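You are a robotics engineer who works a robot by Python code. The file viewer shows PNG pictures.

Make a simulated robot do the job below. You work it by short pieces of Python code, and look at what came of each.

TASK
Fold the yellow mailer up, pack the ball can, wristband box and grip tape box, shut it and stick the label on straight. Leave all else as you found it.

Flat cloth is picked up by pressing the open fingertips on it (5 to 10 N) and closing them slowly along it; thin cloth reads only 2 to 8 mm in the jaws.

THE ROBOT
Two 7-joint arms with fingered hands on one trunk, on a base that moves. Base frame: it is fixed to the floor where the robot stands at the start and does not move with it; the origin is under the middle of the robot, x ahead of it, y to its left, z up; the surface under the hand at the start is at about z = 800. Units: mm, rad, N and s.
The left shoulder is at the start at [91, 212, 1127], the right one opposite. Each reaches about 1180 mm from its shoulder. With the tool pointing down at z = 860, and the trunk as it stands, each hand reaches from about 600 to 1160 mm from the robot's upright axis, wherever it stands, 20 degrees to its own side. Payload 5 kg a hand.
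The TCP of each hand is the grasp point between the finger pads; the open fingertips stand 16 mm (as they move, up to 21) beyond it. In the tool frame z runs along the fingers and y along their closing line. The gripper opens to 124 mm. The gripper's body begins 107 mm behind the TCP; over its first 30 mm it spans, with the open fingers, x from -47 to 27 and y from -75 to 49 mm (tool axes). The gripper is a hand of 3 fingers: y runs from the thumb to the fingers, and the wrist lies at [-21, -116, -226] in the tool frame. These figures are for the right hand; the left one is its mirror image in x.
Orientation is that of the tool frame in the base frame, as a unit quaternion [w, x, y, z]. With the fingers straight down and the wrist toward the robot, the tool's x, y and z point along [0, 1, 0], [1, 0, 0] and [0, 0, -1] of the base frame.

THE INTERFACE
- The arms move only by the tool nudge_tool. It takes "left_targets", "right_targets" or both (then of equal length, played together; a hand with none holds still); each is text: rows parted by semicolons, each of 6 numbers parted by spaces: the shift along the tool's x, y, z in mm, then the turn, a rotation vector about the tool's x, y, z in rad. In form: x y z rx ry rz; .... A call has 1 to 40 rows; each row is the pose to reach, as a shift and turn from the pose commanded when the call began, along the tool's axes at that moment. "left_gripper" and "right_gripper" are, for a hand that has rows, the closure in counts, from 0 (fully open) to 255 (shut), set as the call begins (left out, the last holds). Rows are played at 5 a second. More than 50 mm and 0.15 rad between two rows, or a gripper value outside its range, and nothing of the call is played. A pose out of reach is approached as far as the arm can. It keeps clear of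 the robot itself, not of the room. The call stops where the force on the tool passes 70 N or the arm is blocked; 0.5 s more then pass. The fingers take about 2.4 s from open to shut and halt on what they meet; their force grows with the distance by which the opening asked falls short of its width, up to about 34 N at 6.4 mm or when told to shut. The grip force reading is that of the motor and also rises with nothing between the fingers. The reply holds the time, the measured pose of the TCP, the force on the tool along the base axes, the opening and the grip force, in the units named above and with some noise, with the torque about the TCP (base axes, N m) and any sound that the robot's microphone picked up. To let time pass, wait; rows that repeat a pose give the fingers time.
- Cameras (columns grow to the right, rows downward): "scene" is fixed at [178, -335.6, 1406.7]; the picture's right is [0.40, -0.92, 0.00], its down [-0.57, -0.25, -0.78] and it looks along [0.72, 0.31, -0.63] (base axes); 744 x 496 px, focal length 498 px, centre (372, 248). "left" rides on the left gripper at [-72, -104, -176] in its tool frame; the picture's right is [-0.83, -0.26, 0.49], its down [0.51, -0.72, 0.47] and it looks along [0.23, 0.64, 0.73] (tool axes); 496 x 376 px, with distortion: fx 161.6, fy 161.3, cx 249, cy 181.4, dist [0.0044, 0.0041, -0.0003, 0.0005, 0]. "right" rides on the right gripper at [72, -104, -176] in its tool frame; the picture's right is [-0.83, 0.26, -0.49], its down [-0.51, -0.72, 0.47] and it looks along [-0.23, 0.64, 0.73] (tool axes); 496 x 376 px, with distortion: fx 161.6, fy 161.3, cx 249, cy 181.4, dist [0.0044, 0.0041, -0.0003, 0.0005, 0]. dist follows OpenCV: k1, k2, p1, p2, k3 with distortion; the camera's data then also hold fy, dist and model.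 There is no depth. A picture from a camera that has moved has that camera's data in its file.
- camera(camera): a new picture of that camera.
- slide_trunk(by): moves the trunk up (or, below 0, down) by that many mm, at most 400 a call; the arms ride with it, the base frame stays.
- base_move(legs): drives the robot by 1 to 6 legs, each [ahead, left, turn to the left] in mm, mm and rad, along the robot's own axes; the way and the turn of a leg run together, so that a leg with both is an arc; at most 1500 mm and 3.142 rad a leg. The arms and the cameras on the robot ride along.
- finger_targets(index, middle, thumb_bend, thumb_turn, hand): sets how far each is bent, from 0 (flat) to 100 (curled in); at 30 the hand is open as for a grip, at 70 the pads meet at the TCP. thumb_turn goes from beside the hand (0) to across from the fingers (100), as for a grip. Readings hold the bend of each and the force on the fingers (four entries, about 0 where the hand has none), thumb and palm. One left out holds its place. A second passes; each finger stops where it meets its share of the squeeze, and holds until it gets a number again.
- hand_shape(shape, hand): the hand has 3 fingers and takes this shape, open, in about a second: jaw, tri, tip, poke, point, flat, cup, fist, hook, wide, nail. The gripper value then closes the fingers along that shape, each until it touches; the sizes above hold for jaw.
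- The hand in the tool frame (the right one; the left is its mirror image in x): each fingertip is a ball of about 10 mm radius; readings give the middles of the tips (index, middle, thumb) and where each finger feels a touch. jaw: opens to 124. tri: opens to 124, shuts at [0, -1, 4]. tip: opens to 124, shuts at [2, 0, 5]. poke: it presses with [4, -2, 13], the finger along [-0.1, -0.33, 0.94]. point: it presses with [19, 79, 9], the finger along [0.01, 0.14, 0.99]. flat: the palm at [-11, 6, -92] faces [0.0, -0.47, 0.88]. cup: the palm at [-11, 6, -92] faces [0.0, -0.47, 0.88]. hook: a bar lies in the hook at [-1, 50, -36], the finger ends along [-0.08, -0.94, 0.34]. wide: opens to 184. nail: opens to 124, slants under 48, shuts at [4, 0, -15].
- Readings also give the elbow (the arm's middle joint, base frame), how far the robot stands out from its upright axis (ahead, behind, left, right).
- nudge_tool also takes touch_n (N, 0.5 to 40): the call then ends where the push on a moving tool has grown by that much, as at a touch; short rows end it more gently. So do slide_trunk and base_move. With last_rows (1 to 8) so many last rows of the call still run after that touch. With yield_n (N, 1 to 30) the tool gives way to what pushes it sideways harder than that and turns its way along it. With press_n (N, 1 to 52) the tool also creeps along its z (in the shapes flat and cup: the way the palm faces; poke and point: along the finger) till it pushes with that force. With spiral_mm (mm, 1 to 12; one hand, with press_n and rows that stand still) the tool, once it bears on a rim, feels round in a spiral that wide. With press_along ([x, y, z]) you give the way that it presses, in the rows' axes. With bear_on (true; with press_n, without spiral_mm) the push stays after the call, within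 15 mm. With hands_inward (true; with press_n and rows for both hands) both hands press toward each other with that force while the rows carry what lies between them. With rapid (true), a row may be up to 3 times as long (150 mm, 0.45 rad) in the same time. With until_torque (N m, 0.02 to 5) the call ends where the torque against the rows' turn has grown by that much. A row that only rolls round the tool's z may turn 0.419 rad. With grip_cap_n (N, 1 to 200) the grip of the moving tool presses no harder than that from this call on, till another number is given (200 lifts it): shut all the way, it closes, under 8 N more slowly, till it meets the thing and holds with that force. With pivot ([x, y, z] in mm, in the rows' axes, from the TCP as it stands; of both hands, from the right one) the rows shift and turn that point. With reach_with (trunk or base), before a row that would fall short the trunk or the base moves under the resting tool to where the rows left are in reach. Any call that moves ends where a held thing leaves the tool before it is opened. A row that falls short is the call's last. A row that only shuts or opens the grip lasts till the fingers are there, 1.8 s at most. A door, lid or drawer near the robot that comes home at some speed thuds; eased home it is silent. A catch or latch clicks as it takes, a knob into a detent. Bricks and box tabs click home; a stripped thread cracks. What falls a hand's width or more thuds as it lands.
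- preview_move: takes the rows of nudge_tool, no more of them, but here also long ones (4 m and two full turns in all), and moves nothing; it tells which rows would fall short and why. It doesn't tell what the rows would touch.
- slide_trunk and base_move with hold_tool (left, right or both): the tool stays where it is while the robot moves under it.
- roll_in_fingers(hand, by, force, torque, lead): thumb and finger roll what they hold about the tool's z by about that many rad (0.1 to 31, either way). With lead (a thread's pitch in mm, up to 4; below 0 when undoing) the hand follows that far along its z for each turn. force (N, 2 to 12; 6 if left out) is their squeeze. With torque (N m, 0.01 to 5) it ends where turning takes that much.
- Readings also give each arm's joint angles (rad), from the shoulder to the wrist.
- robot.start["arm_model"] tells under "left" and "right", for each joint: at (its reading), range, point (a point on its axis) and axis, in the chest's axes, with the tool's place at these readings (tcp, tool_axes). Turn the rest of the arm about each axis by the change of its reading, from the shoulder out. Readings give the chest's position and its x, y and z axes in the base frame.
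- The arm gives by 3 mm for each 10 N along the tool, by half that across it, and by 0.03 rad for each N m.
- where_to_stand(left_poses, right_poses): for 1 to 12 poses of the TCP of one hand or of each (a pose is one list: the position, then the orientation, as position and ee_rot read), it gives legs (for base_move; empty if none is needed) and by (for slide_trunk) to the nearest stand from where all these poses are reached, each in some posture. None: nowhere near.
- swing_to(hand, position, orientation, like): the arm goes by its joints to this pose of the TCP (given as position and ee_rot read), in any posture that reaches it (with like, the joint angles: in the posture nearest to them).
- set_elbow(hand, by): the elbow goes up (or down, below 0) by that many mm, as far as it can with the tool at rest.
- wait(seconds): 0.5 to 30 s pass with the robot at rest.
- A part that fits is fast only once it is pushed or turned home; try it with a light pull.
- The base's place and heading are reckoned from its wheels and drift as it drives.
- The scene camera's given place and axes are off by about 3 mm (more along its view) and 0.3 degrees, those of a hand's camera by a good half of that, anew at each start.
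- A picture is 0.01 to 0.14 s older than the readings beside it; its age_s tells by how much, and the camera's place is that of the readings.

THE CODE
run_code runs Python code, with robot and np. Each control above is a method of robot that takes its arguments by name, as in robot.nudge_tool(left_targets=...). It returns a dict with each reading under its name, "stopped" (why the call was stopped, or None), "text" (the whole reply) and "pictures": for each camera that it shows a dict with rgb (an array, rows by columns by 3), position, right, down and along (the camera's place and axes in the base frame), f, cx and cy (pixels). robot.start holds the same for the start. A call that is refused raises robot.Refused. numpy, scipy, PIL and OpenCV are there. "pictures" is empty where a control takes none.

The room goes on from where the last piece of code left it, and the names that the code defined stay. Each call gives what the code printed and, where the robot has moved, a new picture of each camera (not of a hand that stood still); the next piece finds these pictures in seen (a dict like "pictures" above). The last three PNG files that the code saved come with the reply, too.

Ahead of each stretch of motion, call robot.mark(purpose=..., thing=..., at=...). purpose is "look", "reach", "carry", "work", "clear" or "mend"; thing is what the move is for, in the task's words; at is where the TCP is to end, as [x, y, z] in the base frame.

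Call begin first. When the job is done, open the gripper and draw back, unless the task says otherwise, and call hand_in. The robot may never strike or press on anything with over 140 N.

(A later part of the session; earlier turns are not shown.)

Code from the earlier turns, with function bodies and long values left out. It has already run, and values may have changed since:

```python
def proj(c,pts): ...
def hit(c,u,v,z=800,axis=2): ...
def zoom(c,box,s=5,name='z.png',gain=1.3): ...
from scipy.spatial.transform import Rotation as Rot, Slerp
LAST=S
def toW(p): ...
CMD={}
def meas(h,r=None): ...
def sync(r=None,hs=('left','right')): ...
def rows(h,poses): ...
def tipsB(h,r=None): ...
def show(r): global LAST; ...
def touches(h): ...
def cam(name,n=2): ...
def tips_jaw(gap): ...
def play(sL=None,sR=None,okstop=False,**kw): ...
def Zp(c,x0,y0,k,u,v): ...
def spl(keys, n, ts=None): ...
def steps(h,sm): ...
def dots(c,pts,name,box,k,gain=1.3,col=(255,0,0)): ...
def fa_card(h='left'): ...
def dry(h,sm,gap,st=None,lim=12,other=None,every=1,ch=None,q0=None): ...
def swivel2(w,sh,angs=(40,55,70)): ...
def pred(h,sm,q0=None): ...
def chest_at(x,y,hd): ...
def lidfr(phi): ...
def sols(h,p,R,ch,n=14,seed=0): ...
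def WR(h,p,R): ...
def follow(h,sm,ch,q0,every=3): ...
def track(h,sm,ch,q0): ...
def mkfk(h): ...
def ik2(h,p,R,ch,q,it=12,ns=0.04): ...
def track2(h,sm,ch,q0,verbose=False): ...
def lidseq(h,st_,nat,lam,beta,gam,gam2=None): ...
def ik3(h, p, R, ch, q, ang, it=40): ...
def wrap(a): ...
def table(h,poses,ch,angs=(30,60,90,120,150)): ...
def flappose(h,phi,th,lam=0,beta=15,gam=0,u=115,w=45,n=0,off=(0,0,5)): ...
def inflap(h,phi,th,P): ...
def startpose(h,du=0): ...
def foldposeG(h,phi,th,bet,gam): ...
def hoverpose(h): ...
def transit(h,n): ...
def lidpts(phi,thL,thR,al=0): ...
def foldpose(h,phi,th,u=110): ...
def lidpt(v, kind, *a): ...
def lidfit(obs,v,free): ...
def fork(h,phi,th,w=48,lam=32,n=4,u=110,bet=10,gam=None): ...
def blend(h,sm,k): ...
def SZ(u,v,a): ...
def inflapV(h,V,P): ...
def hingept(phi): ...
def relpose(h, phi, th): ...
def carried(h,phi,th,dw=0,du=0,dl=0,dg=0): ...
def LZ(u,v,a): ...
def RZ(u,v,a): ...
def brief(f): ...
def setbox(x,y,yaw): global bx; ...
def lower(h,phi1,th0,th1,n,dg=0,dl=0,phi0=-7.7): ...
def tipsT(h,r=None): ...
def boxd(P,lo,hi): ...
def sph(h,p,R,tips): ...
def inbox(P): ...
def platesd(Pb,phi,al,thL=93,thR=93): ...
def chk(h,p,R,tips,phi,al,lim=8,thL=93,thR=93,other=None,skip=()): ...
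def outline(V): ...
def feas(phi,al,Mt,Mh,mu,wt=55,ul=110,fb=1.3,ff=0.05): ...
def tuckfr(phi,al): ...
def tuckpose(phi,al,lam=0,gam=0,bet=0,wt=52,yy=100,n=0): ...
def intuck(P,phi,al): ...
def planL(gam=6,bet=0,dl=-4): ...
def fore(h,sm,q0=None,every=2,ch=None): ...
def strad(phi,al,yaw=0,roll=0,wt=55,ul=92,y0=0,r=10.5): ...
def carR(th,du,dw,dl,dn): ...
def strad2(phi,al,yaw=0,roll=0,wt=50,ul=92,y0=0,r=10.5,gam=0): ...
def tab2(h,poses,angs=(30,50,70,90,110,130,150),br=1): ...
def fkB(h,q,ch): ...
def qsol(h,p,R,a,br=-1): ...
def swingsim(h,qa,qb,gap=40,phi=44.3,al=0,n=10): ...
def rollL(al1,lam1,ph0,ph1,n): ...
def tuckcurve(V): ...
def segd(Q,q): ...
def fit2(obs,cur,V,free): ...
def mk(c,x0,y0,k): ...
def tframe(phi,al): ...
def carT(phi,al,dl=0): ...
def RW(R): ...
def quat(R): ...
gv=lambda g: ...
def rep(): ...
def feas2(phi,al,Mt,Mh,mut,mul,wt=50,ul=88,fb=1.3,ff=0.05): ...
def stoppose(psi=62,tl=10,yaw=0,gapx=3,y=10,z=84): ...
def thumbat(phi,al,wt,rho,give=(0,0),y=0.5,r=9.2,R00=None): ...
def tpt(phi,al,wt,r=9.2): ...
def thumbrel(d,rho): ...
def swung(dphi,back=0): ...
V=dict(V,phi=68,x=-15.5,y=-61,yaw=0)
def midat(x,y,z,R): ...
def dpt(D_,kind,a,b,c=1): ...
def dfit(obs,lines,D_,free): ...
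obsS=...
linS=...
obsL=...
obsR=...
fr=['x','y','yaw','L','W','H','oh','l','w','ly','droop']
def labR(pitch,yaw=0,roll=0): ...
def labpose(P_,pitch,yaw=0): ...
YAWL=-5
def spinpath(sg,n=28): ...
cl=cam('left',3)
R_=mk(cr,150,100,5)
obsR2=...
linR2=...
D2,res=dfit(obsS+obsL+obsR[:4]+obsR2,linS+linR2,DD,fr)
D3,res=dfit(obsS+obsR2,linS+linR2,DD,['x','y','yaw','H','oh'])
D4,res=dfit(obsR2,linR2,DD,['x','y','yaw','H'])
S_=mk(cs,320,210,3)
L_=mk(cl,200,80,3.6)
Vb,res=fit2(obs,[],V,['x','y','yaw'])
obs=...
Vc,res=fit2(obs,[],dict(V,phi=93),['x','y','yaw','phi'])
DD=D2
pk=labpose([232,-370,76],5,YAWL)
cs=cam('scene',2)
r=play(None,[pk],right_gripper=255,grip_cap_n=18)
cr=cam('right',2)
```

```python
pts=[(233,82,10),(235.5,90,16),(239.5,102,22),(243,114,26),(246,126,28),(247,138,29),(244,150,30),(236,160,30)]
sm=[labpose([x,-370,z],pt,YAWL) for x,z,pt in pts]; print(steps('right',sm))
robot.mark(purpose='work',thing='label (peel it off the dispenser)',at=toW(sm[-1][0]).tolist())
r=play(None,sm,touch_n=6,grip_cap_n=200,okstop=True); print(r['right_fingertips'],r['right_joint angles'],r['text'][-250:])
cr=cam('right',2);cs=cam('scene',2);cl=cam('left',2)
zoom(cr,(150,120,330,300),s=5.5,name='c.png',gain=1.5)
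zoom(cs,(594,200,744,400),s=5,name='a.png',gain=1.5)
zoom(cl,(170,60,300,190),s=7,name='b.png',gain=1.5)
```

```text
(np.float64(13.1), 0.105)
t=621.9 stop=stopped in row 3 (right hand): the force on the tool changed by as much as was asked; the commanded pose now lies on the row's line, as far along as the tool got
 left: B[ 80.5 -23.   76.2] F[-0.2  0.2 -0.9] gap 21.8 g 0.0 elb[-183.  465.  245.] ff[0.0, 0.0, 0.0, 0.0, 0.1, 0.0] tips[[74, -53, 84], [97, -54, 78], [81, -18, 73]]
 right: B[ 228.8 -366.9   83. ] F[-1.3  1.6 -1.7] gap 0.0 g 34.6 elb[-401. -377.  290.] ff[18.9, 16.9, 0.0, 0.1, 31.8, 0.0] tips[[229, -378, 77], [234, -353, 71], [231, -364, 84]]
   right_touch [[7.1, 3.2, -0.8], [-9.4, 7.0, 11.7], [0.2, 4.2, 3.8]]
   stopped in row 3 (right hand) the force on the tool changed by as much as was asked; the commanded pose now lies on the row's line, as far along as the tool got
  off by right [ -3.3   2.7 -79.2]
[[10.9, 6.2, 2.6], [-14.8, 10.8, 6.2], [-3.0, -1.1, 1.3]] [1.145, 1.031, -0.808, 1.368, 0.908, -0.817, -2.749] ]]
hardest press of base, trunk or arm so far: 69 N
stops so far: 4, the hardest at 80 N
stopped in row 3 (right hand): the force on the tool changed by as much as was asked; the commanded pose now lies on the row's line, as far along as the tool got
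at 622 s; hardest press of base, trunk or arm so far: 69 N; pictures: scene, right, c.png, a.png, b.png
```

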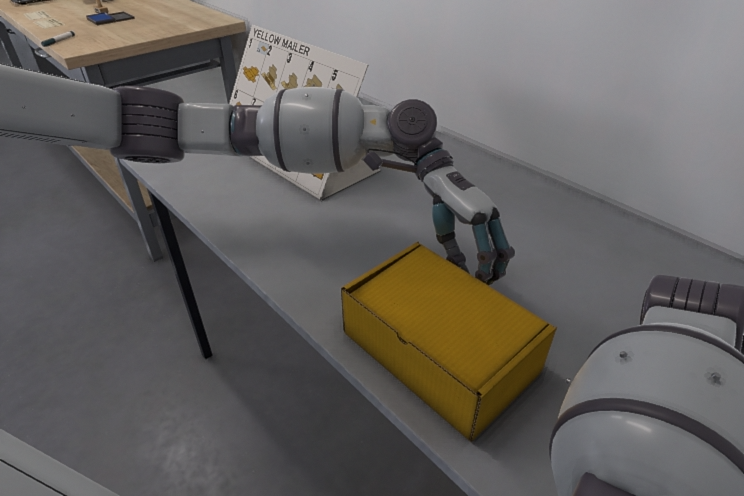

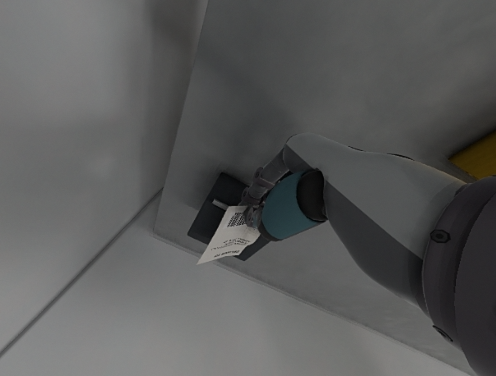

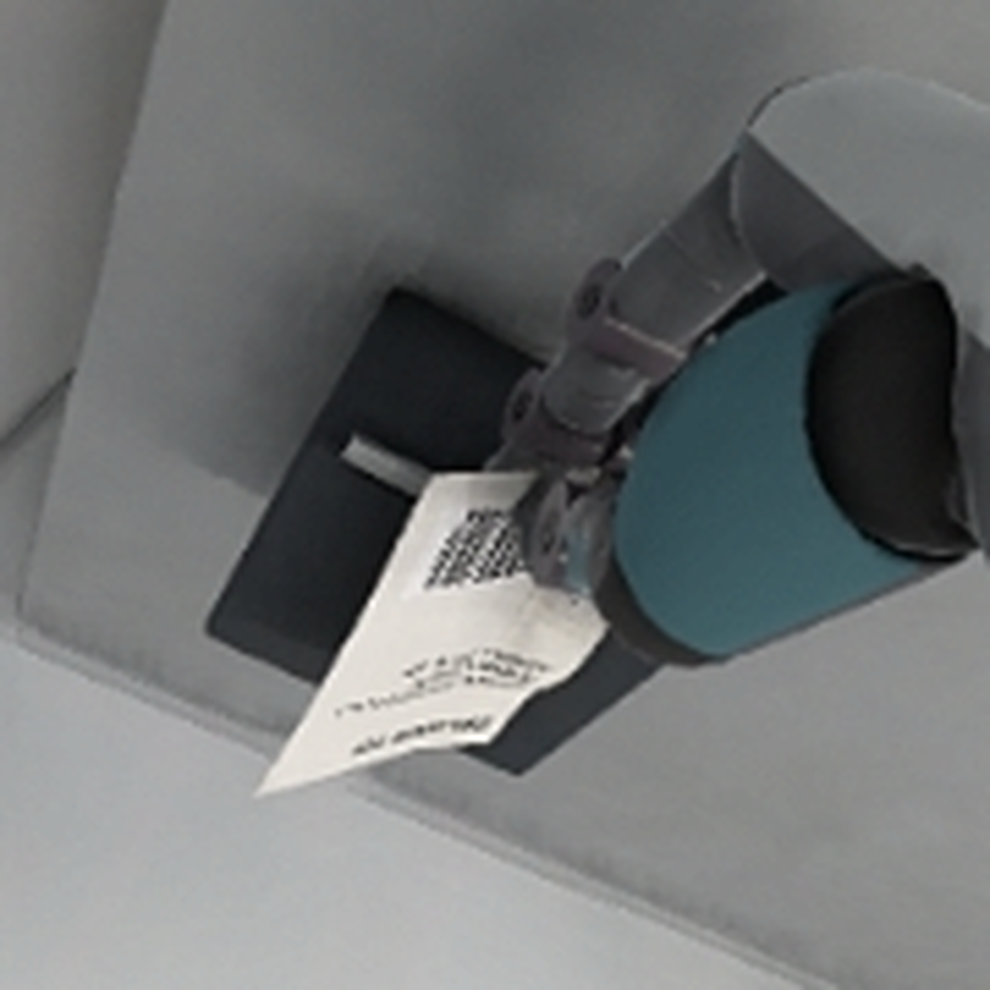

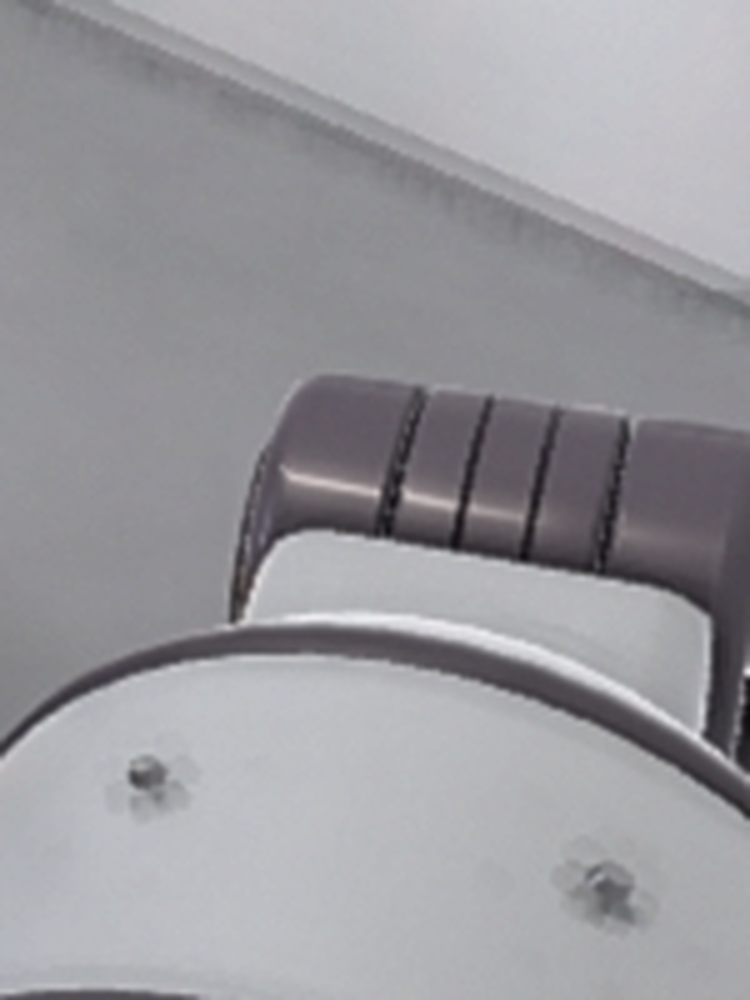

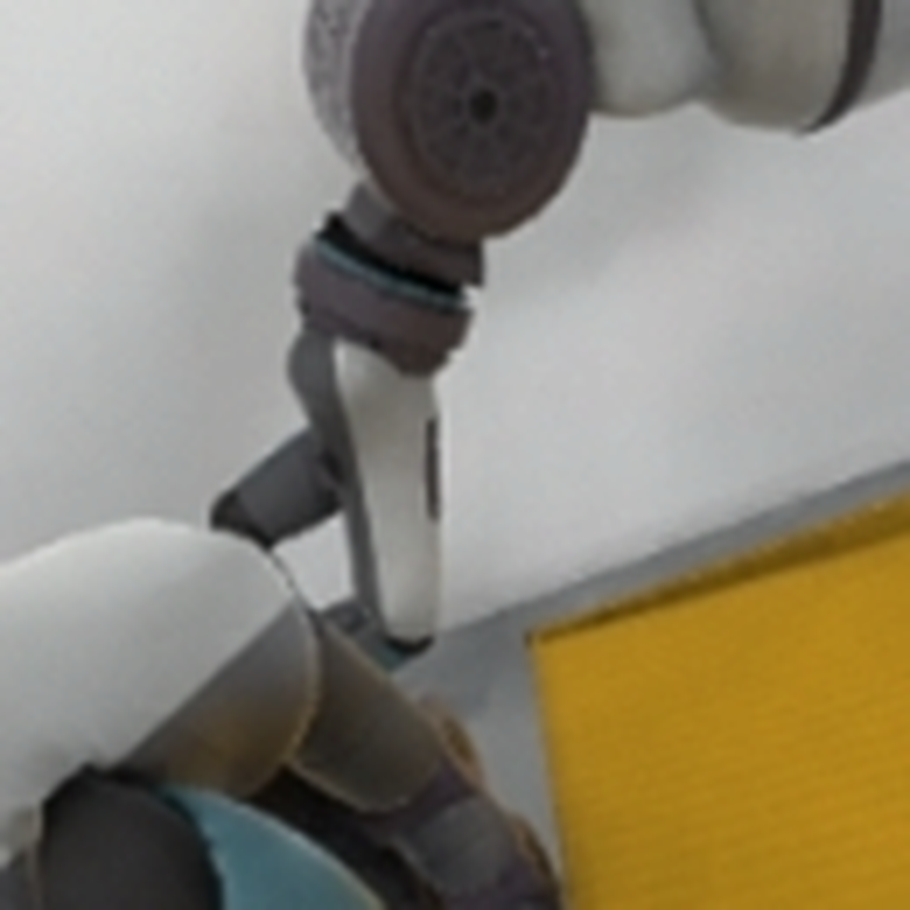

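```python
cr=cam('right',4)
zoom(cr,(185,185,285,275),s=11,name='c.png',gain=1.3)
def ray(c,u,v):
    o=np.array(c['position'],float); q=hit(c,u,v,z=o[2]-100); d=q-o; 
    if d@np.array(c['along'])<0: d=-d
    return o,d/np.linalg.norm(d)
def onray(c,u,v,P_,L):
    o,d=ray(c,u,v); b=d@(P_-o); disc=b*b-((P_-o)@(P_-o)-L*L)
    return [o+d*(b+sg*np.sqrt(max(disc,0))) for sg in (-1,1)]
pR,RR=meas('right',LAST); pin=pR+RR@[-1,5,3]
R_=mk(cr,150,120,5.5)
for nm,uv,L in (('NR',(430,474),41),('FR',(255,797),109),('FL',(495,742),109),('midL',(607,630),60)):
    print(nm,[(q.round().tolist(),(RR.T@(q-pR)).round().tolist()) for q in onray(*R_(*uv),pin,L)])
print(pin.round(),LAST['right_bend'])
```

```text
Traceback (most recent call last):
  File "code446", line 5, in ray
    o=np.array(c['position'],float); q=hit(c,u,v,z=o[2]-100); d=q-o;
                                       ~~~^^^^^^^^^^^^^^^^^^
  File "code2", line 19, in hit
    p,d=ray(c,u,v); return p+d*(z-p[axis])/d[axis]
        ~~~^^^^^^^
  File "code446", line 5, in ray
    o=np.array(c['position'],float); q=hit(c,u,v,z=o[2]-100); d=q-o;
                                       ~~~^^^^^^^^^^^^^^^^^^
  File "code2", line 19, in hit
    p,d=ray(c,u,v); return p+d*(z-p[axis])/d[axis]
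        ~~~^^^^^^^
RecursionError: maximum recursion depth exceeded
at 622 s; hardest press of base, trunk or arm so far: 69 N; pictures: c.png
```

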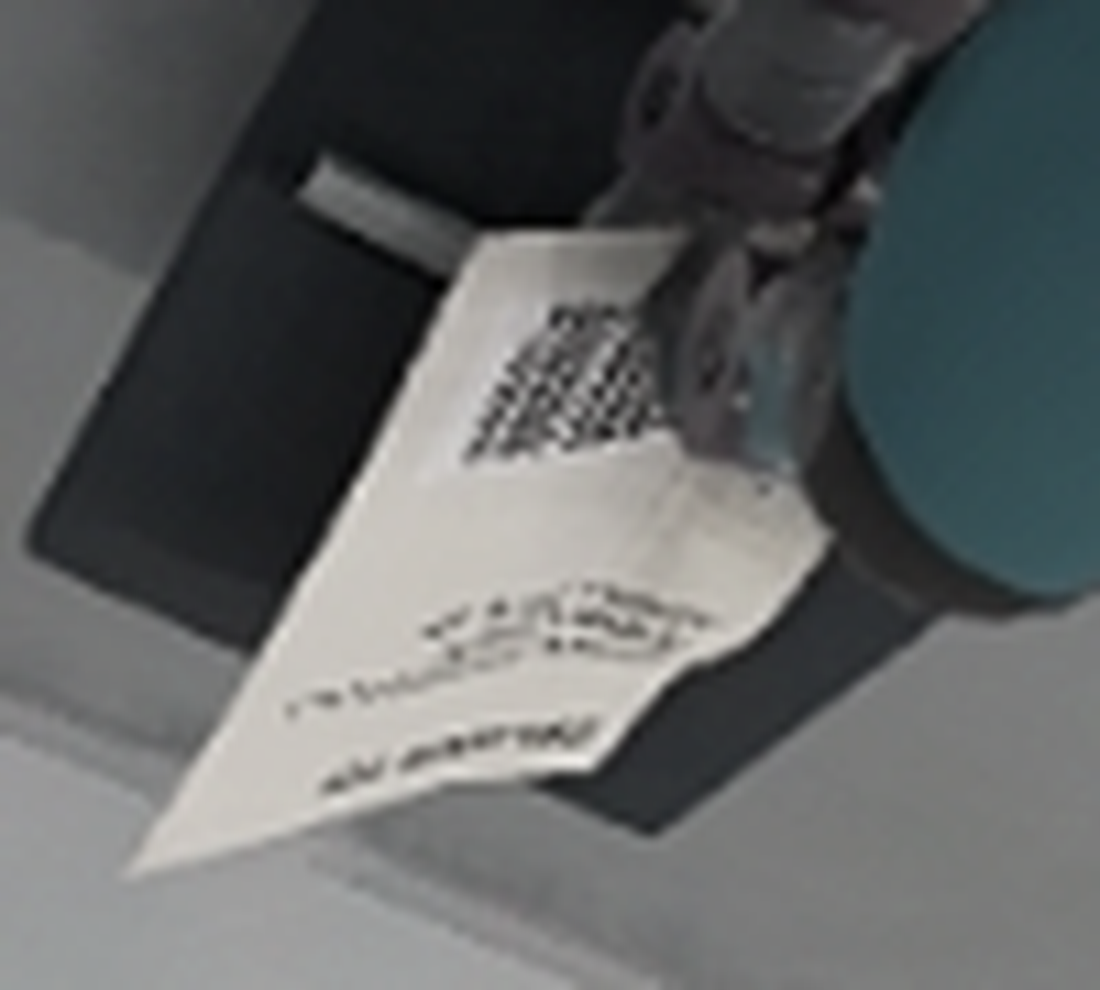

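```python
import cv2
def ray(c,u,v):
    K=np.array([[c['f'],0,c['cx']],[0,c.get('fy',c['f']),c['cy']],[0,0,1.]])
    x,y=cv2.undistortPoints(np.array([[[u,v]]],float),K,np.array(c.get('dist',[0]*5),float)).ravel()
    d=np.array(c['right'])*x+np.array(c['down'])*y+np.array(c['along'])
    return np.array(c['position'],float),d/np.linalg.norm(d)
q=hit(cr,100,300,z=0); print(q,proj(cr,q))
for nm,uv,L in (('NR',(430,474),41),('FR',(255,797),109),('FL',(495,742),109),('midL',(607,630),60)):
    print(nm,[(q.round().tolist(),(RR.T@(q-pR)).round().tolist()) for q in onray(*R_(*uv),pin,L)])
print(pin.round(),LAST['right_bend'])
for a in (0,1):
  for b in (1,-1): print(a,b,proj(cr,dpt(DD,'lab',a,b)), )
print(R_(495,742)[1:],R_(255,797)[1:])
```

```text
[1798.36327089 -751.51088981    0.        ] [100.02608594 299.97917729]
NR [([216.0, -400.0, 96.0], [34.0, -10.0, -13.0]), ([256.0, -393.0, 60.0], [23.0, 17.0, 34.0])]
FR [([200.0, -408.0, 173.0], [46.0, -82.0, -43.0]), ([325.0, -394.0, 125.0], [20.0, -61.0, 87.0])]
FL [([173.0, -387.0, 168.0], [27.0, -71.0, -70.0]), ([334.0, -330.0, 79.0], [-45.0, -19.0, 100.0])]
midL [([197.0, -363.0, 127.0], [-0.0, -36.0, -41.0]), ([274.0, -326.0, 67.0], [-45.0, 6.0, 44.0])]
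[ 231. -366.   77.] [71.0, 68.0, 73.0, 100.0]
0 1 [275.95103318 218.95455806]
0 -1 [224.33460696 192.51366959]
1 1 [238.95252892 252.15839046]
1 -1 [198.80484541 234.00548488]
(239.5, 254.4090909090909) (195.86363636363637, 264.4090909090909)
at 622 s; hardest press of base, trunk or arm so far: 69 N; pictures: none, as the robot has not moved
```

```python
sync(LAST,['right'])
robot.mark(purpose='mend',thing='label (bowed in the grip; lay it back and pinch it flat)',at=toW(CMD['right'][0]).tolist())
r=play(None,[CMD['right']],right_gripper=195,okstop=True); print(r['right_fingertips'],tipsB('right').round())
cr=cam('right',2)
DP=np.array([dpt(DD,'lab',a,b) for a in (0,1) for b in (1,-1)])
dots(cr,DP,'c.png',(170,140,330,300),6,gain=1.5)
```

```text
t=623.6 stop=None
 left: B[ 80.6 -23.4  76.1] F[0.  1.2 0.7] gap 21.8 g 0.0 elb[-183.  465.  245.] ff[0.1, 0.1, 0.0, 0.1, 0.0, 0.0] tips[[74, -54, 83], [98, -54, 78], [81, -19, 73]]
 right: B[ 229.7 -367.1   83.8] F[-0.3 -0.1 -0.2] gap 34.4 g 0.0 elb[-401. -377.  290.] ff[0.1, 0.9, 0.0, 0.1, 0.1, 0.0] tips[[228, -377, 59], [229, -352, 54], [237, -367, 107]]
   left_mean force [0.0, -0.23, -0.2]
   right_mean force [-0.48, 0.51, 1.0]
   right_touch [None, [-16.0, 23.4, -2.3], None]
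[[9.1, 24.6, 4.4], [-15.8, 29.1, 4.4], [-0.5, -24.0, 2.7]] [[ 228. -377.   59.]
 [ 229. -352.   54.]
 [ 237. -367.  107.]]
at 624 s; hardest press of base, trunk or arm so far: 69 N; pictures: scene, right, c.png
```

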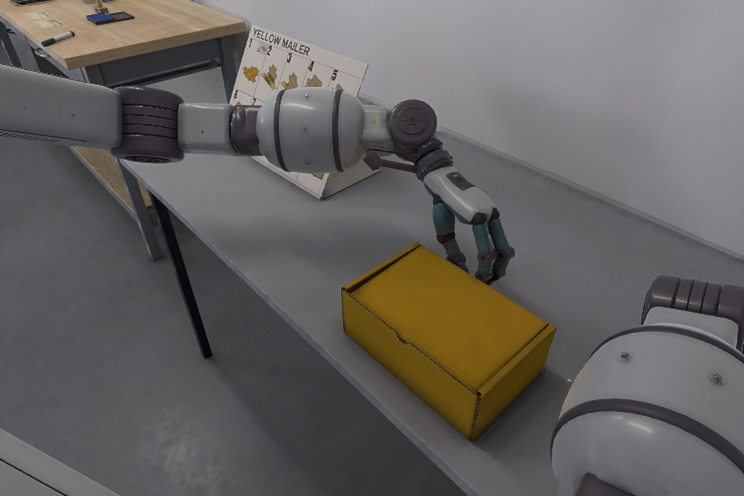

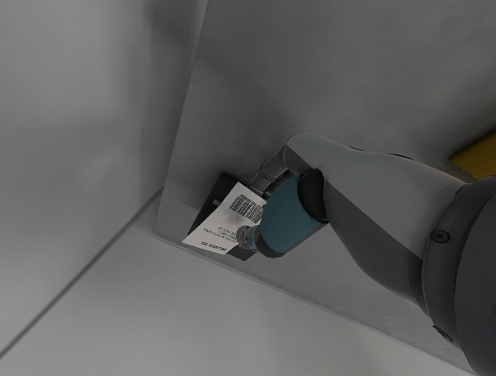

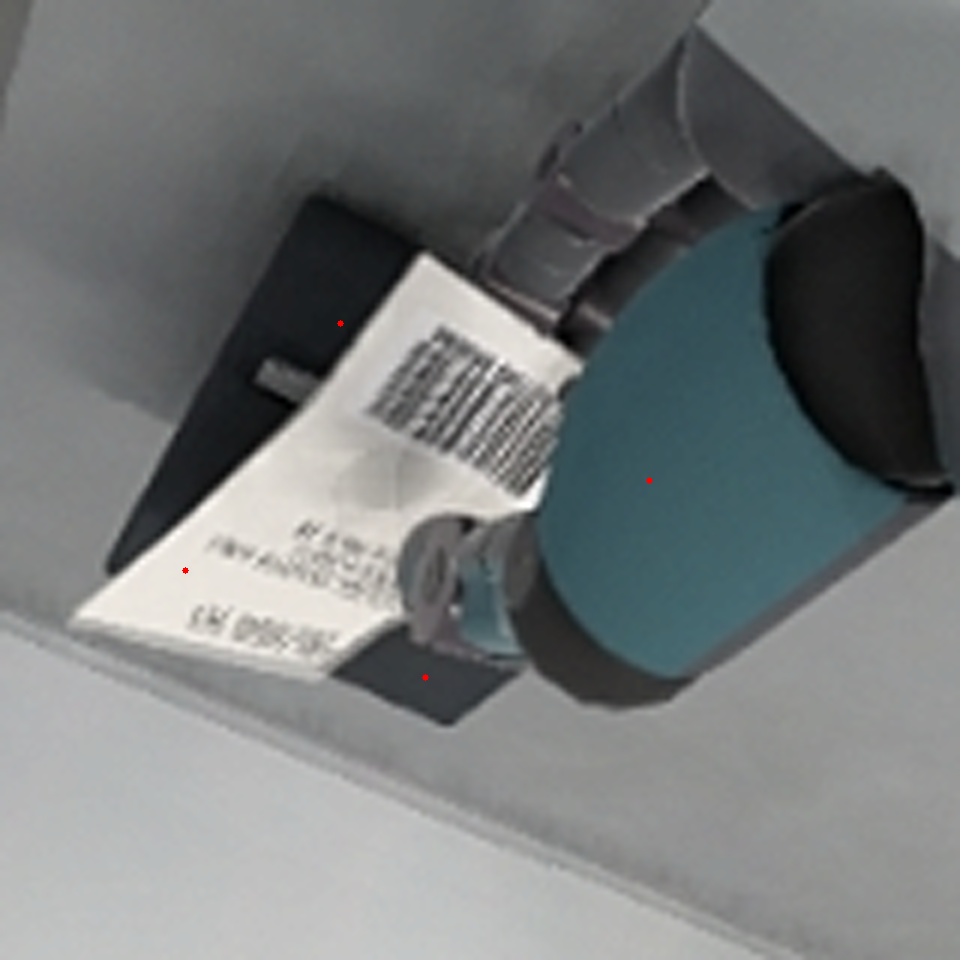

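```python
cr=cam('right',1);c2=cam('right',3)
print(np.abs(cr['rgb'].astype(float)-c2['rgb'])[180:260,170:280].max(),np.abs(cr['rgb'].astype(float)-c2['rgb'])[180:260,170:280].mean())
cr=c2
zoom(cr,(175,170,285,270),s=10,name='c.png',gain=1.15)
cl=cam('left',3);zoom(cl,(170,110,280,200),s=9,name='b.png',gain=1.6)
cs=cam('scene',2);zoom(cs,(644,250,744,400),s=6,name='a.png',gain=1.5)
```

```text
6.0 1.4288257575757575
at 624 s; hardest press of base, trunk or arm so far: 69 N; pictures: c.png, b.png, a.png
```

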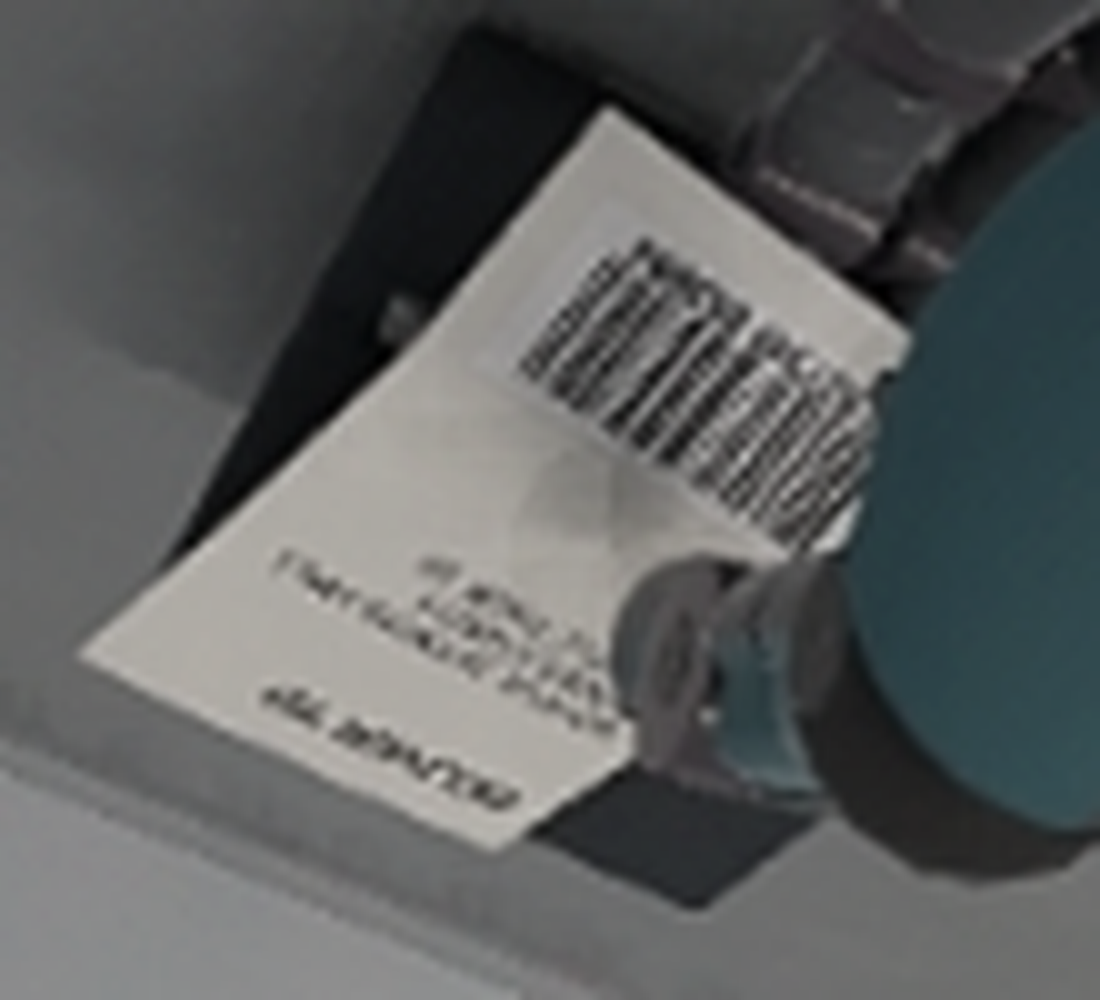

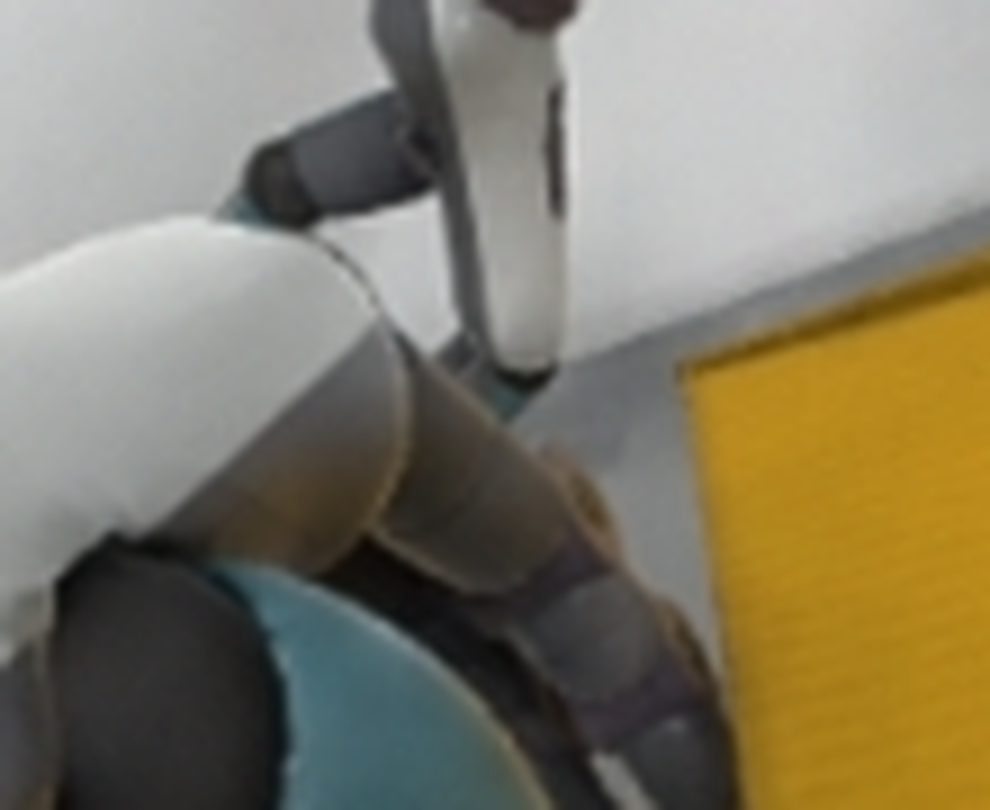

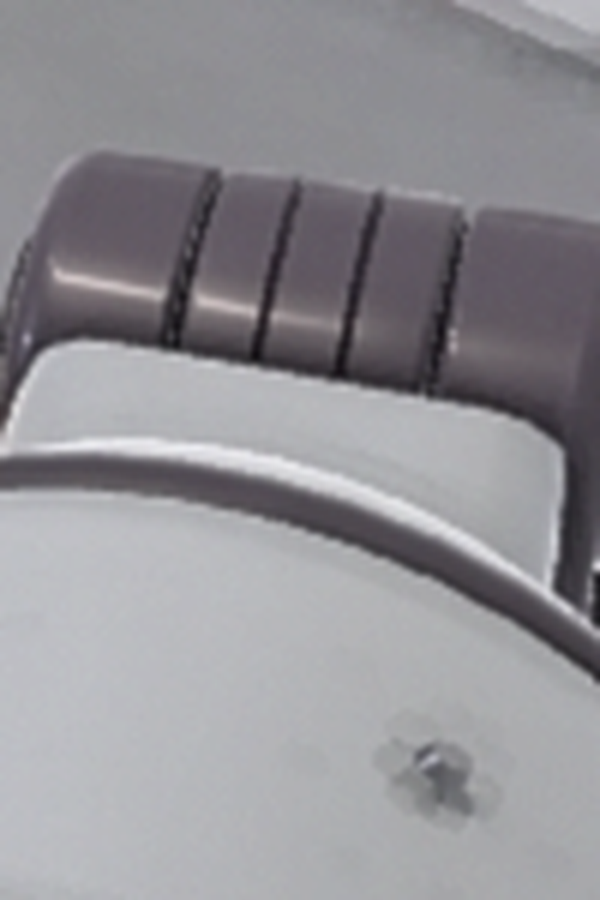

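```python
R_=mk(cr,175,170,10)
px={'NR':(607,102),'FR':(78,655),'FL':(500,853),'kinkR':(415,345),'nearmid':(908,328),'leftE':(635,760)}
for nm,uv in px.items():
    print(nm,[hit(*R_(*uv),z=z).round().tolist() for z in (45,60,75,90,105,120)])
print(tipsB('right').round(1), [np.round((np.array(proj(cr,t)).ravel()+0.5-[175,170])*10) for t in tipsB('right')])
T=touches('right'); print(T)
```

```text
NR [[218.0, -405.0, 45.0], [205.0, -407.0, 60.0], [193.0, -409.0, 75.0], [181.0, -410.0, 90.0], [169.0, -412.0, 105.0], [156.0, -414.0, 120.0]]
FR [[421.0, -438.0, 45.0], [391.0, -437.0, 60.0], [362.0, -436.0, 75.0], [332.0, -435.0, 90.0], [303.0, -434.0, 105.0], [273.0, -433.0, 120.0]]
FL [[426.0, -335.0, 45.0], [396.0, -343.0, 60.0], [366.0, -350.0, 75.0], [336.0, -358.0, 90.0], [306.0, -366.0, 105.0], [276.0, -373.0, 120.0]]
kinkR [[283.0, -411.0, 45.0], [265.0, -412.0, 60.0], [247.0, -413.0, 75.0], [229.0, -414.0, 90.0], [212.0, -416.0, 105.0], [194.0, -417.0, 120.0]]
nearmid [[229.0, -348.0, 45.0], [216.0, -355.0, 60.0], [203.0, -361.0, 75.0], [189.0, -368.0, 90.0], [176.0, -374.0, 105.0], [163.0, -381.0, 120.0]]
leftE [[369.0, -328.0, 45.0], [343.0, -336.0, 60.0], [318.0, -345.0, 75.0], [293.0, -353.0, 90.0], [268.0, -361.0, 105.0], [243.0, -369.0, 120.0]]
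[[ 228.1 -376.7   59. ]
 [ 229.3 -351.9   54.1]
 [ 237.3 -366.8  106.7]] [array([732., 303.]), array([882., 361.]), array([699., 650.])]
[None, [224.0, -351.0, 61.0], None]
at 624 s; hardest press of base, trunk or arm so far: 69 N; pictures: none, as the robot has not moved
```

```python
r=robot.finger_targets(index=70,middle=70,thumb_bend=70,hand='right'); show(r); print(r['right_bend'],r['right_fingertips'])
cr=cam('right',1);cr=cam('right',2)
zoom(cr,(175,170,285,270),s=10,name='c.png',gain=1.15)
```

```text
t=625.4 stop=None
 left: B[ 80.6 -23.4  76. ] F[-0.5 -0.6  0.3] gap 21.8 g 0.0 elb[-183.  465.  245.] ff[0.1, 0.0, 0.0, 0.1, 0.0, 0.0] tips[[74, -54, 83], [98, -54, 78], [81, -19, 73]]
 right: B[ 229.7 -367.2   83.8] F[0.1 0.3 0.6] gap 7.4 g 0.5 elb[-401. -377.  290.] ff[0.0, 1.0, 0.0, 0.0, 0.0, 0.1] tips[[232, -376, 73], [235, -352, 70], [235, -370, 95]]
   left_mean force [-0.03, -0.18, -0.28]
   right_mean force [0.0, -0.1, 0.16]
   right_touch [None, [-15.1, 5.9, 1.2], None]
[70.0, 67.0, 69.0, 100.0] [[8.7, 10.3, 5.4], [-16.0, 12.7, 6.4], [2.3, -11.6, 3.1]]
at 626 s; hardest press of base, trunk or arm so far: 69 N; pictures: scene, right, c.png
```

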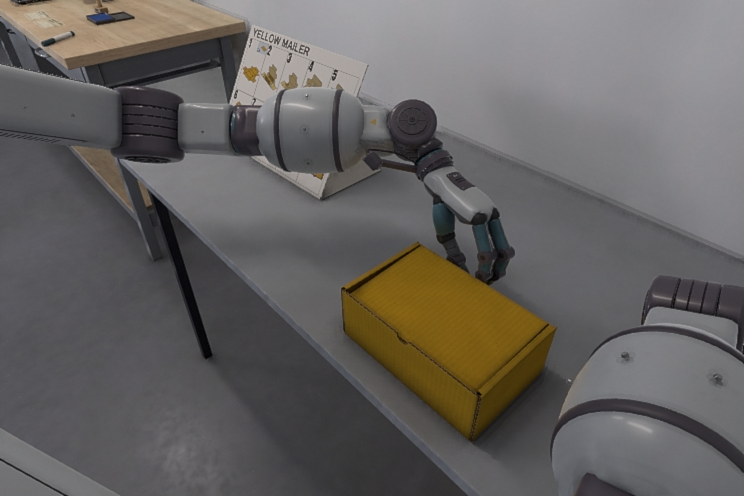

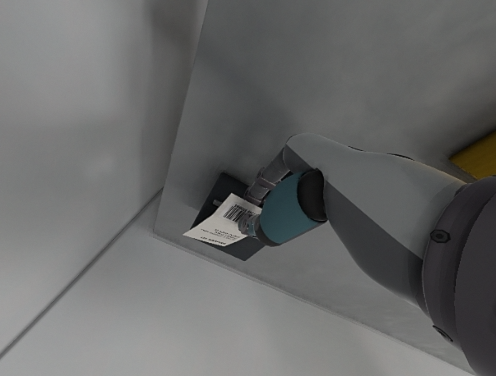

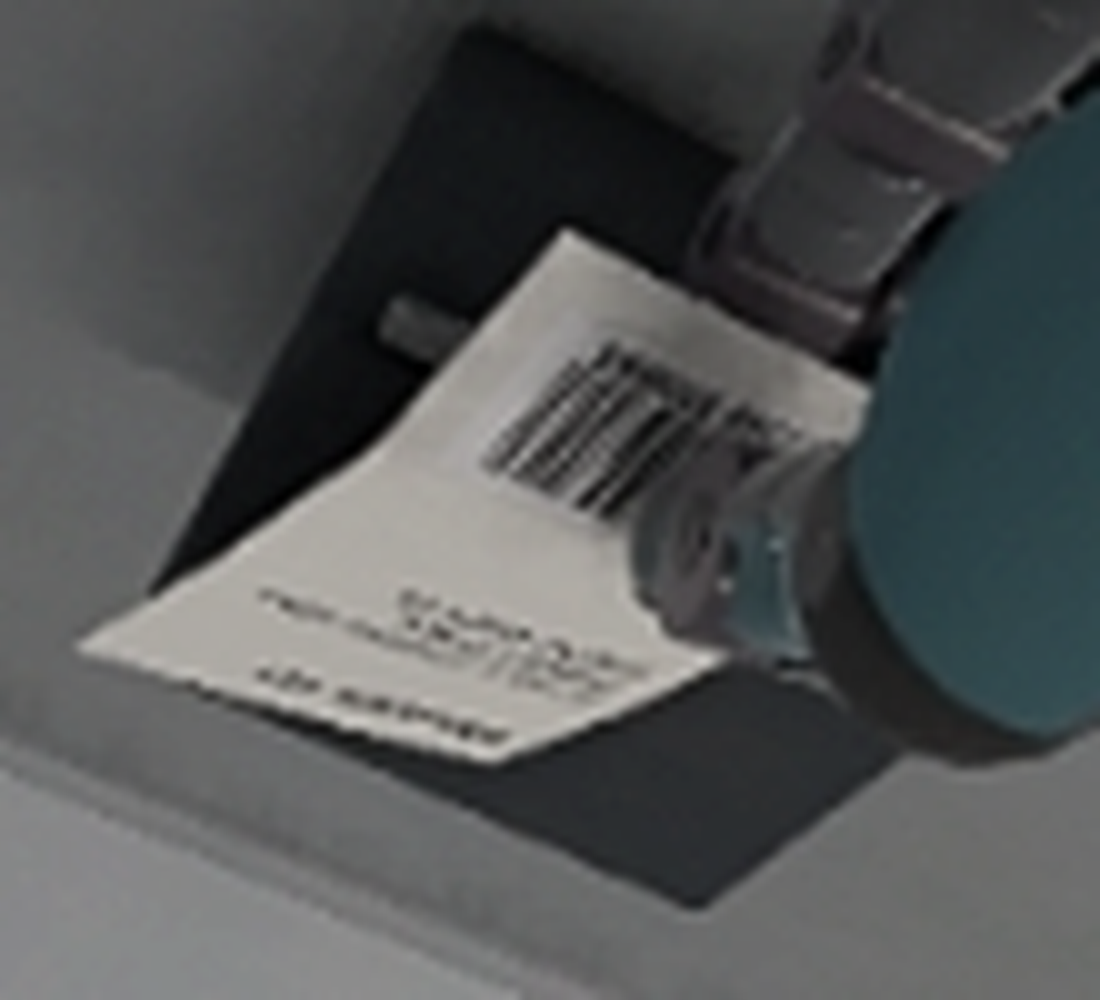

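```python
r=robot.finger_targets(index=70,middle=71,thumb_bend=72,hand='right'); show(r); print(r['right_bend'],r['right_fingertips'])
cr=cam('right',1);cr=cam('right',2)
zoom(cr,(175,170,285,270),s=10,name='c.png',gain=1.15)
```

```text
t=627.4 stop=None
 left: B[ 80.7 -23.5  75.9] F[-0.2  0.  -0.4] gap 21.8 g 0.0 elb[-183.  465.  245.] ff[0.1, 0.1, 0.0, 0.0, 0.0, 0.0] tips[[74, -54, 83], [98, -54, 78], [81, -19, 73]]
 right: B[ 229.8 -367.2   83.8] F[ 3.8 -0.5  0.1] gap 3.0 g 7.6 elb[-401. -377.  290.] ff[4.5, 3.6, 0.0, 0.0, 7.3, 0.1] tips[[232, -374, 72], [231, -352, 81], [231, -369, 89]]
   left_mean force [0.05, 0.31, -0.15]
   right_mean force [0.39, -0.22, 0.01]
   right_touch [[8.7, 4.3, 4.2], [-7.9, 1.5, 0.9], [-0.2, 2.9, 1.9]]
[68.0, 72.0, 71.0, 100.0] [[6.4, 11.1, 5.3], [-15.5, 2.0, 0.5], [2.3, -5.3, 0.3]]
at 627 s; hardest press of base, trunk or arm so far: 69 N; pictures: scene, right, c.png
```

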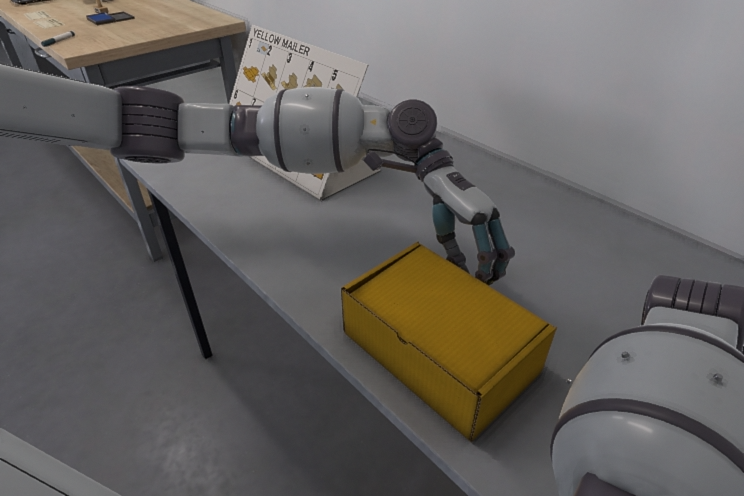

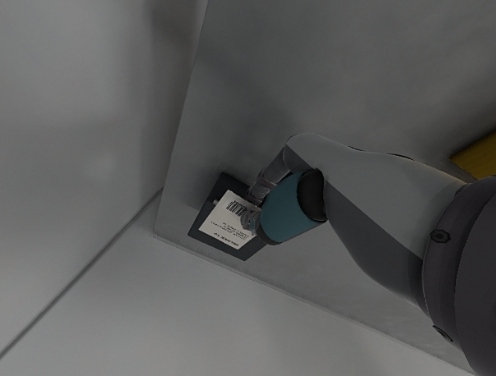

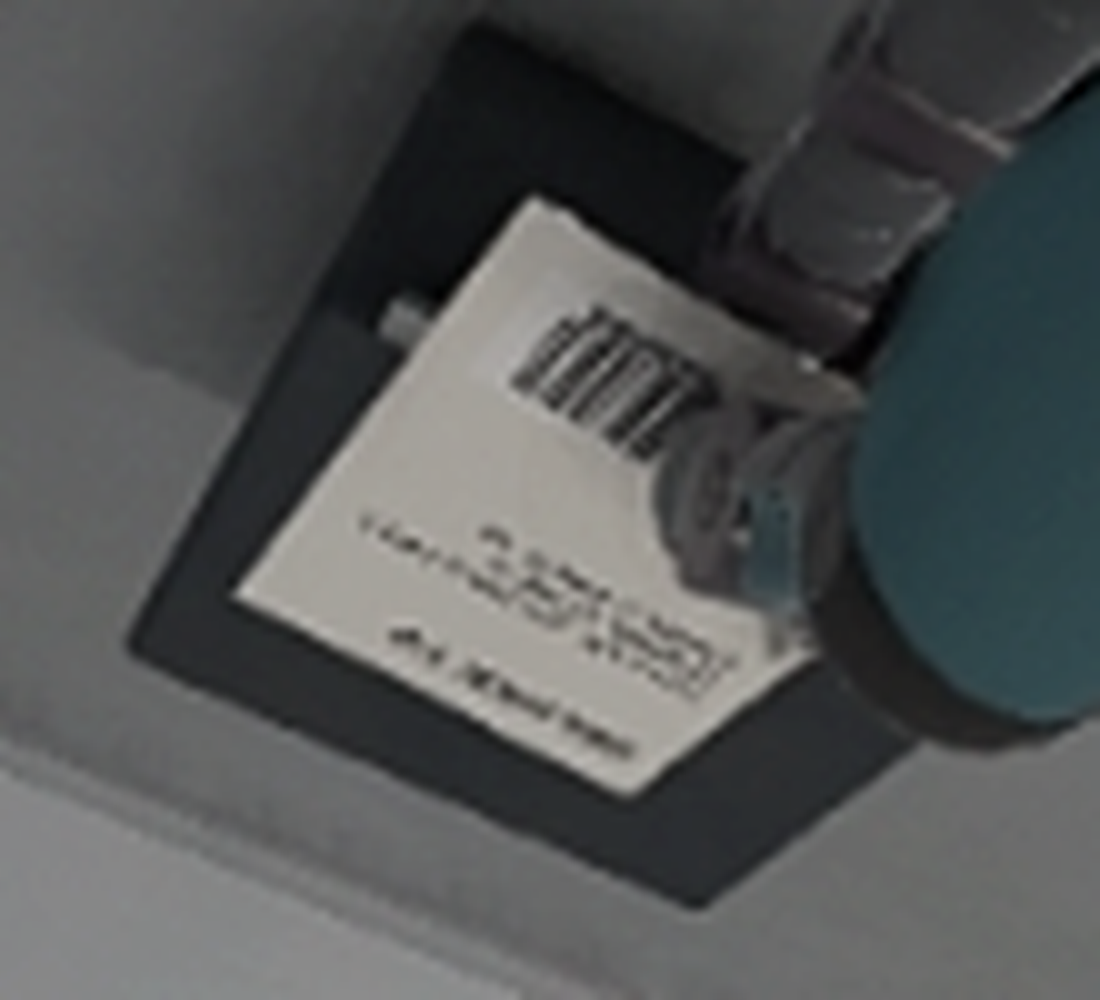

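```python
sync(LAST); V=dict(V,x=-15.5,y=-61.3,yaw=0.2,phi=94,al=88); setbox(V['x'],V['y'],V['yaw'])
pR,RR=CMD['right']; print(Rot.from_matrix(RR@labR(0).T).as_euler('xzy',degrees=True).round(1))
pin=pR+RR@[0,0,4.5]; print(pin.round(1))
ks=[CMD['right'],labpose(pin+[2,0,16],19,YAWL),labpose(pin+[-4,3,50],20,YAWL),labpose([150,-310,185],20,-3),labpose([50,-205,195],21,-1),labpose([-5,-135,188],22,0)]
sR=spl(ks,22,ts=[0,3,6,12,17.5,22]); print(steps('right',sR))
def Lor(psi,tl=0,yaw=0):
    ps_=np.radians(psi); zt=np.array([0,-np.cos(ps_),-np.sin(ps_)]); xt=np.array([1.,0,0])
    return Rot.from_euler('z',yaw,degrees=True).as_matrix()@Rot.from_euler('y',tl,degrees=True).as_matrix()@np.column_stack([xt,np.cross(zt,xt),zt])
pL,RL=CMD['left']
ksL=[CMD['left'],(pL+[12,3,22],RL),(pL+[8,12,80],Lor(74,10)),(np.array([50,-2,186.]),Lor(80,5)),(np.array([36,0,190.]),Lor(82,3))]
sL=spl(ksL,13,ts=[0,3,7,11,13]); sL=sL+[sL[-1]]*9; print(steps('left',sL))
tL=tipsT('left')
for i in range(0,22,2): print(i,chk('left',*sL[i],tL,94,88,lim=12),chk('right',*sR[i],tips_jaw(0),94,88,lim=50,other=('left',*sL[i],tL)))
print(robot.preview_move(left_targets=rows('left',sL),right_targets=rows('right',sR))['text'])
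fore('right',sR,every=7);fore('left',sL,every=7)
```

```text
[-0.1 -5.  11.9]
[ 234.2 -367.6   82.9]
(np.float64(28.8), 0.041)
(np.float64(16.6), 0.034)
0 ['back:idxT 2', 'lid:idx 6'] ['table:midK 34']
2 ['back:idxT 9', 'lid:idxT 10'] []
4 [] []
6 [] []
8 [] []
10 [] []
12 [] []
14 [] []
16 [] ['wr:midK 48']
18 [] ['wr:midK 49']
20 [] []
every row is in reach
left fingertips at the last pose, as now bent (base frame): [[728.0, -221.0, 990.0], [750.0, -231.0, 989.0], [751.0, -192.0, 988.0]]
right fingertips at the last pose, as now bent (base frame): [[648.0, -307.0, 977.0], [657.0, -287.0, 986.0], [652.0, -303.0, 993.0]]
0 e 0.0 [ 1.3   1.07 -1.02  1.35  1.   -0.8  -2.72] E [-389. -386.  327.] W [  43. -326.  255.] table 181
7 e 0.0 [ 1.8   1.17 -1.59  1.46  1.22 -0.85 -2.64] E [-384. -408.  433.] W [  39. -316.  341.] table 267
14 e 0.0 [ 1.81  1.35 -1.57  1.93  1.08 -0.99 -2.37] E [-461. -440.  451.] W [ -80. -227.  382.] table 308
21 e 0.0 [ 1.7   1.36 -1.49  2.27  0.92 -1.15 -2.09] E [-468. -441.  439.] W [-175. -114.  382.] table 309
0 e 0.0 [ 1.48  0.12 -1.16  1.06 -1.29  1.02  2.28] E [-176.  467.  256.] W [146. 163. 245.] table 171
7 e 0.0 [ 1.76  0.21 -1.46  1.21 -1.1   0.9   2.37] E [-139.  509.  370.] W [133. 160. 350.] table 276
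14 e 0.0 [ 2.08  0.24 -1.87  1.45 -0.91  0.64  2.44] E [-131.  526.  507.] W [ 68. 146. 396.] table 322
21 e 0.0 [ 2.13  0.22 -1.95  1.45 -0.78  0.6   2.37] E [-132.  518.  531.] W [ 68. 146. 396.] table 322
at 627 s; hardest press of base, trunk or arm so far: 69 N; pictures: scene
```

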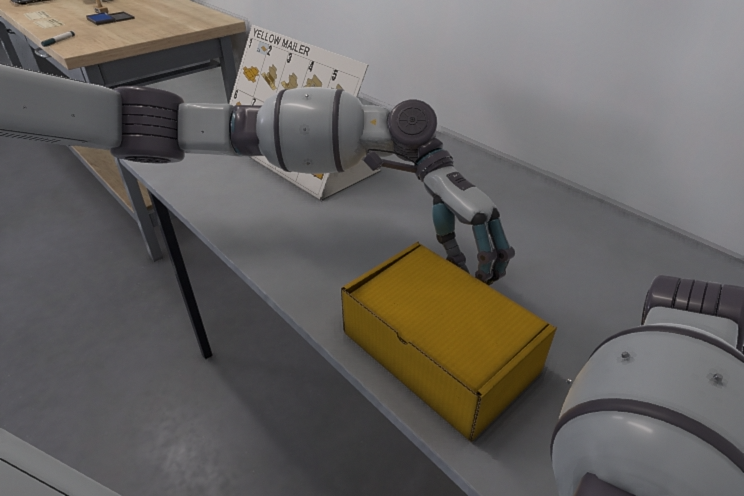

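```python
ks=[CMD['right'],labpose(pin+[2,0,16],14,YAWL),labpose(pin+[-4,3,50],16,YAWL),labpose([150,-310,185],18,-3),labpose([50,-205,195],20,-1),labpose([-5,-135,188],22,0)]
sR=spl(ks,22,ts=[0,3,6,12,17.5,22])
robot.mark(purpose='carry',thing='label',at=toW(np.array([-60,-83,150.])).tolist())
r=play(sL[:13],sR[:13],okstop=True); print(r['right_bend'],r['right_fingertips'])
cr=cam('right',1);cr=cam('right',2);cl=cam('left',2);cs=cam('scene',2)
zoom(cr,(160,150,300,290),s=7,name='c.png',gain=1.15)
zoom(cl,(0,0,496,376),s=2.4,name='b.png',gain=1.5)
```

```text
t=631.2 stop=None
 left: B[3.610e+01 1.000e-01 1.901e+02] F[-0.1 -0.2 -0.8] gap 21.8 g 0.0 elb[-155.  525.  329.] ff[0.0, 0.1, 0.1, 0.0, 0.0, 0.0] tips[[28, -31, 190], [52, -31, 189], [37, 5, 188]]
 right: B[ 127.8 -295.   187.5] F[-0.9  1.1 -0.1] gap 2.4 g 7.7 elb[-458. -425.  361.] ff[4.7, 3.8, 0.0, 0.0, 8.0, 0.0] tips[[129, -302, 175], [128, -280, 185], [130, -297, 192]]
   right_touch [[6.7, 3.5, 4.0], [-8.2, 1.0, 0.9], [0.8, 3.0, 1.8]]
[68.0, 72.0, 72.0, 100.0] [[6.4, 11.1, 5.3], [-15.5, 2.0, 0.5], [2.3, -5.3, 0.3]]
at 631 s; hardest press of base, trunk or arm so far: 69 N; pictures: scene, right, left, c.png, b.png
```

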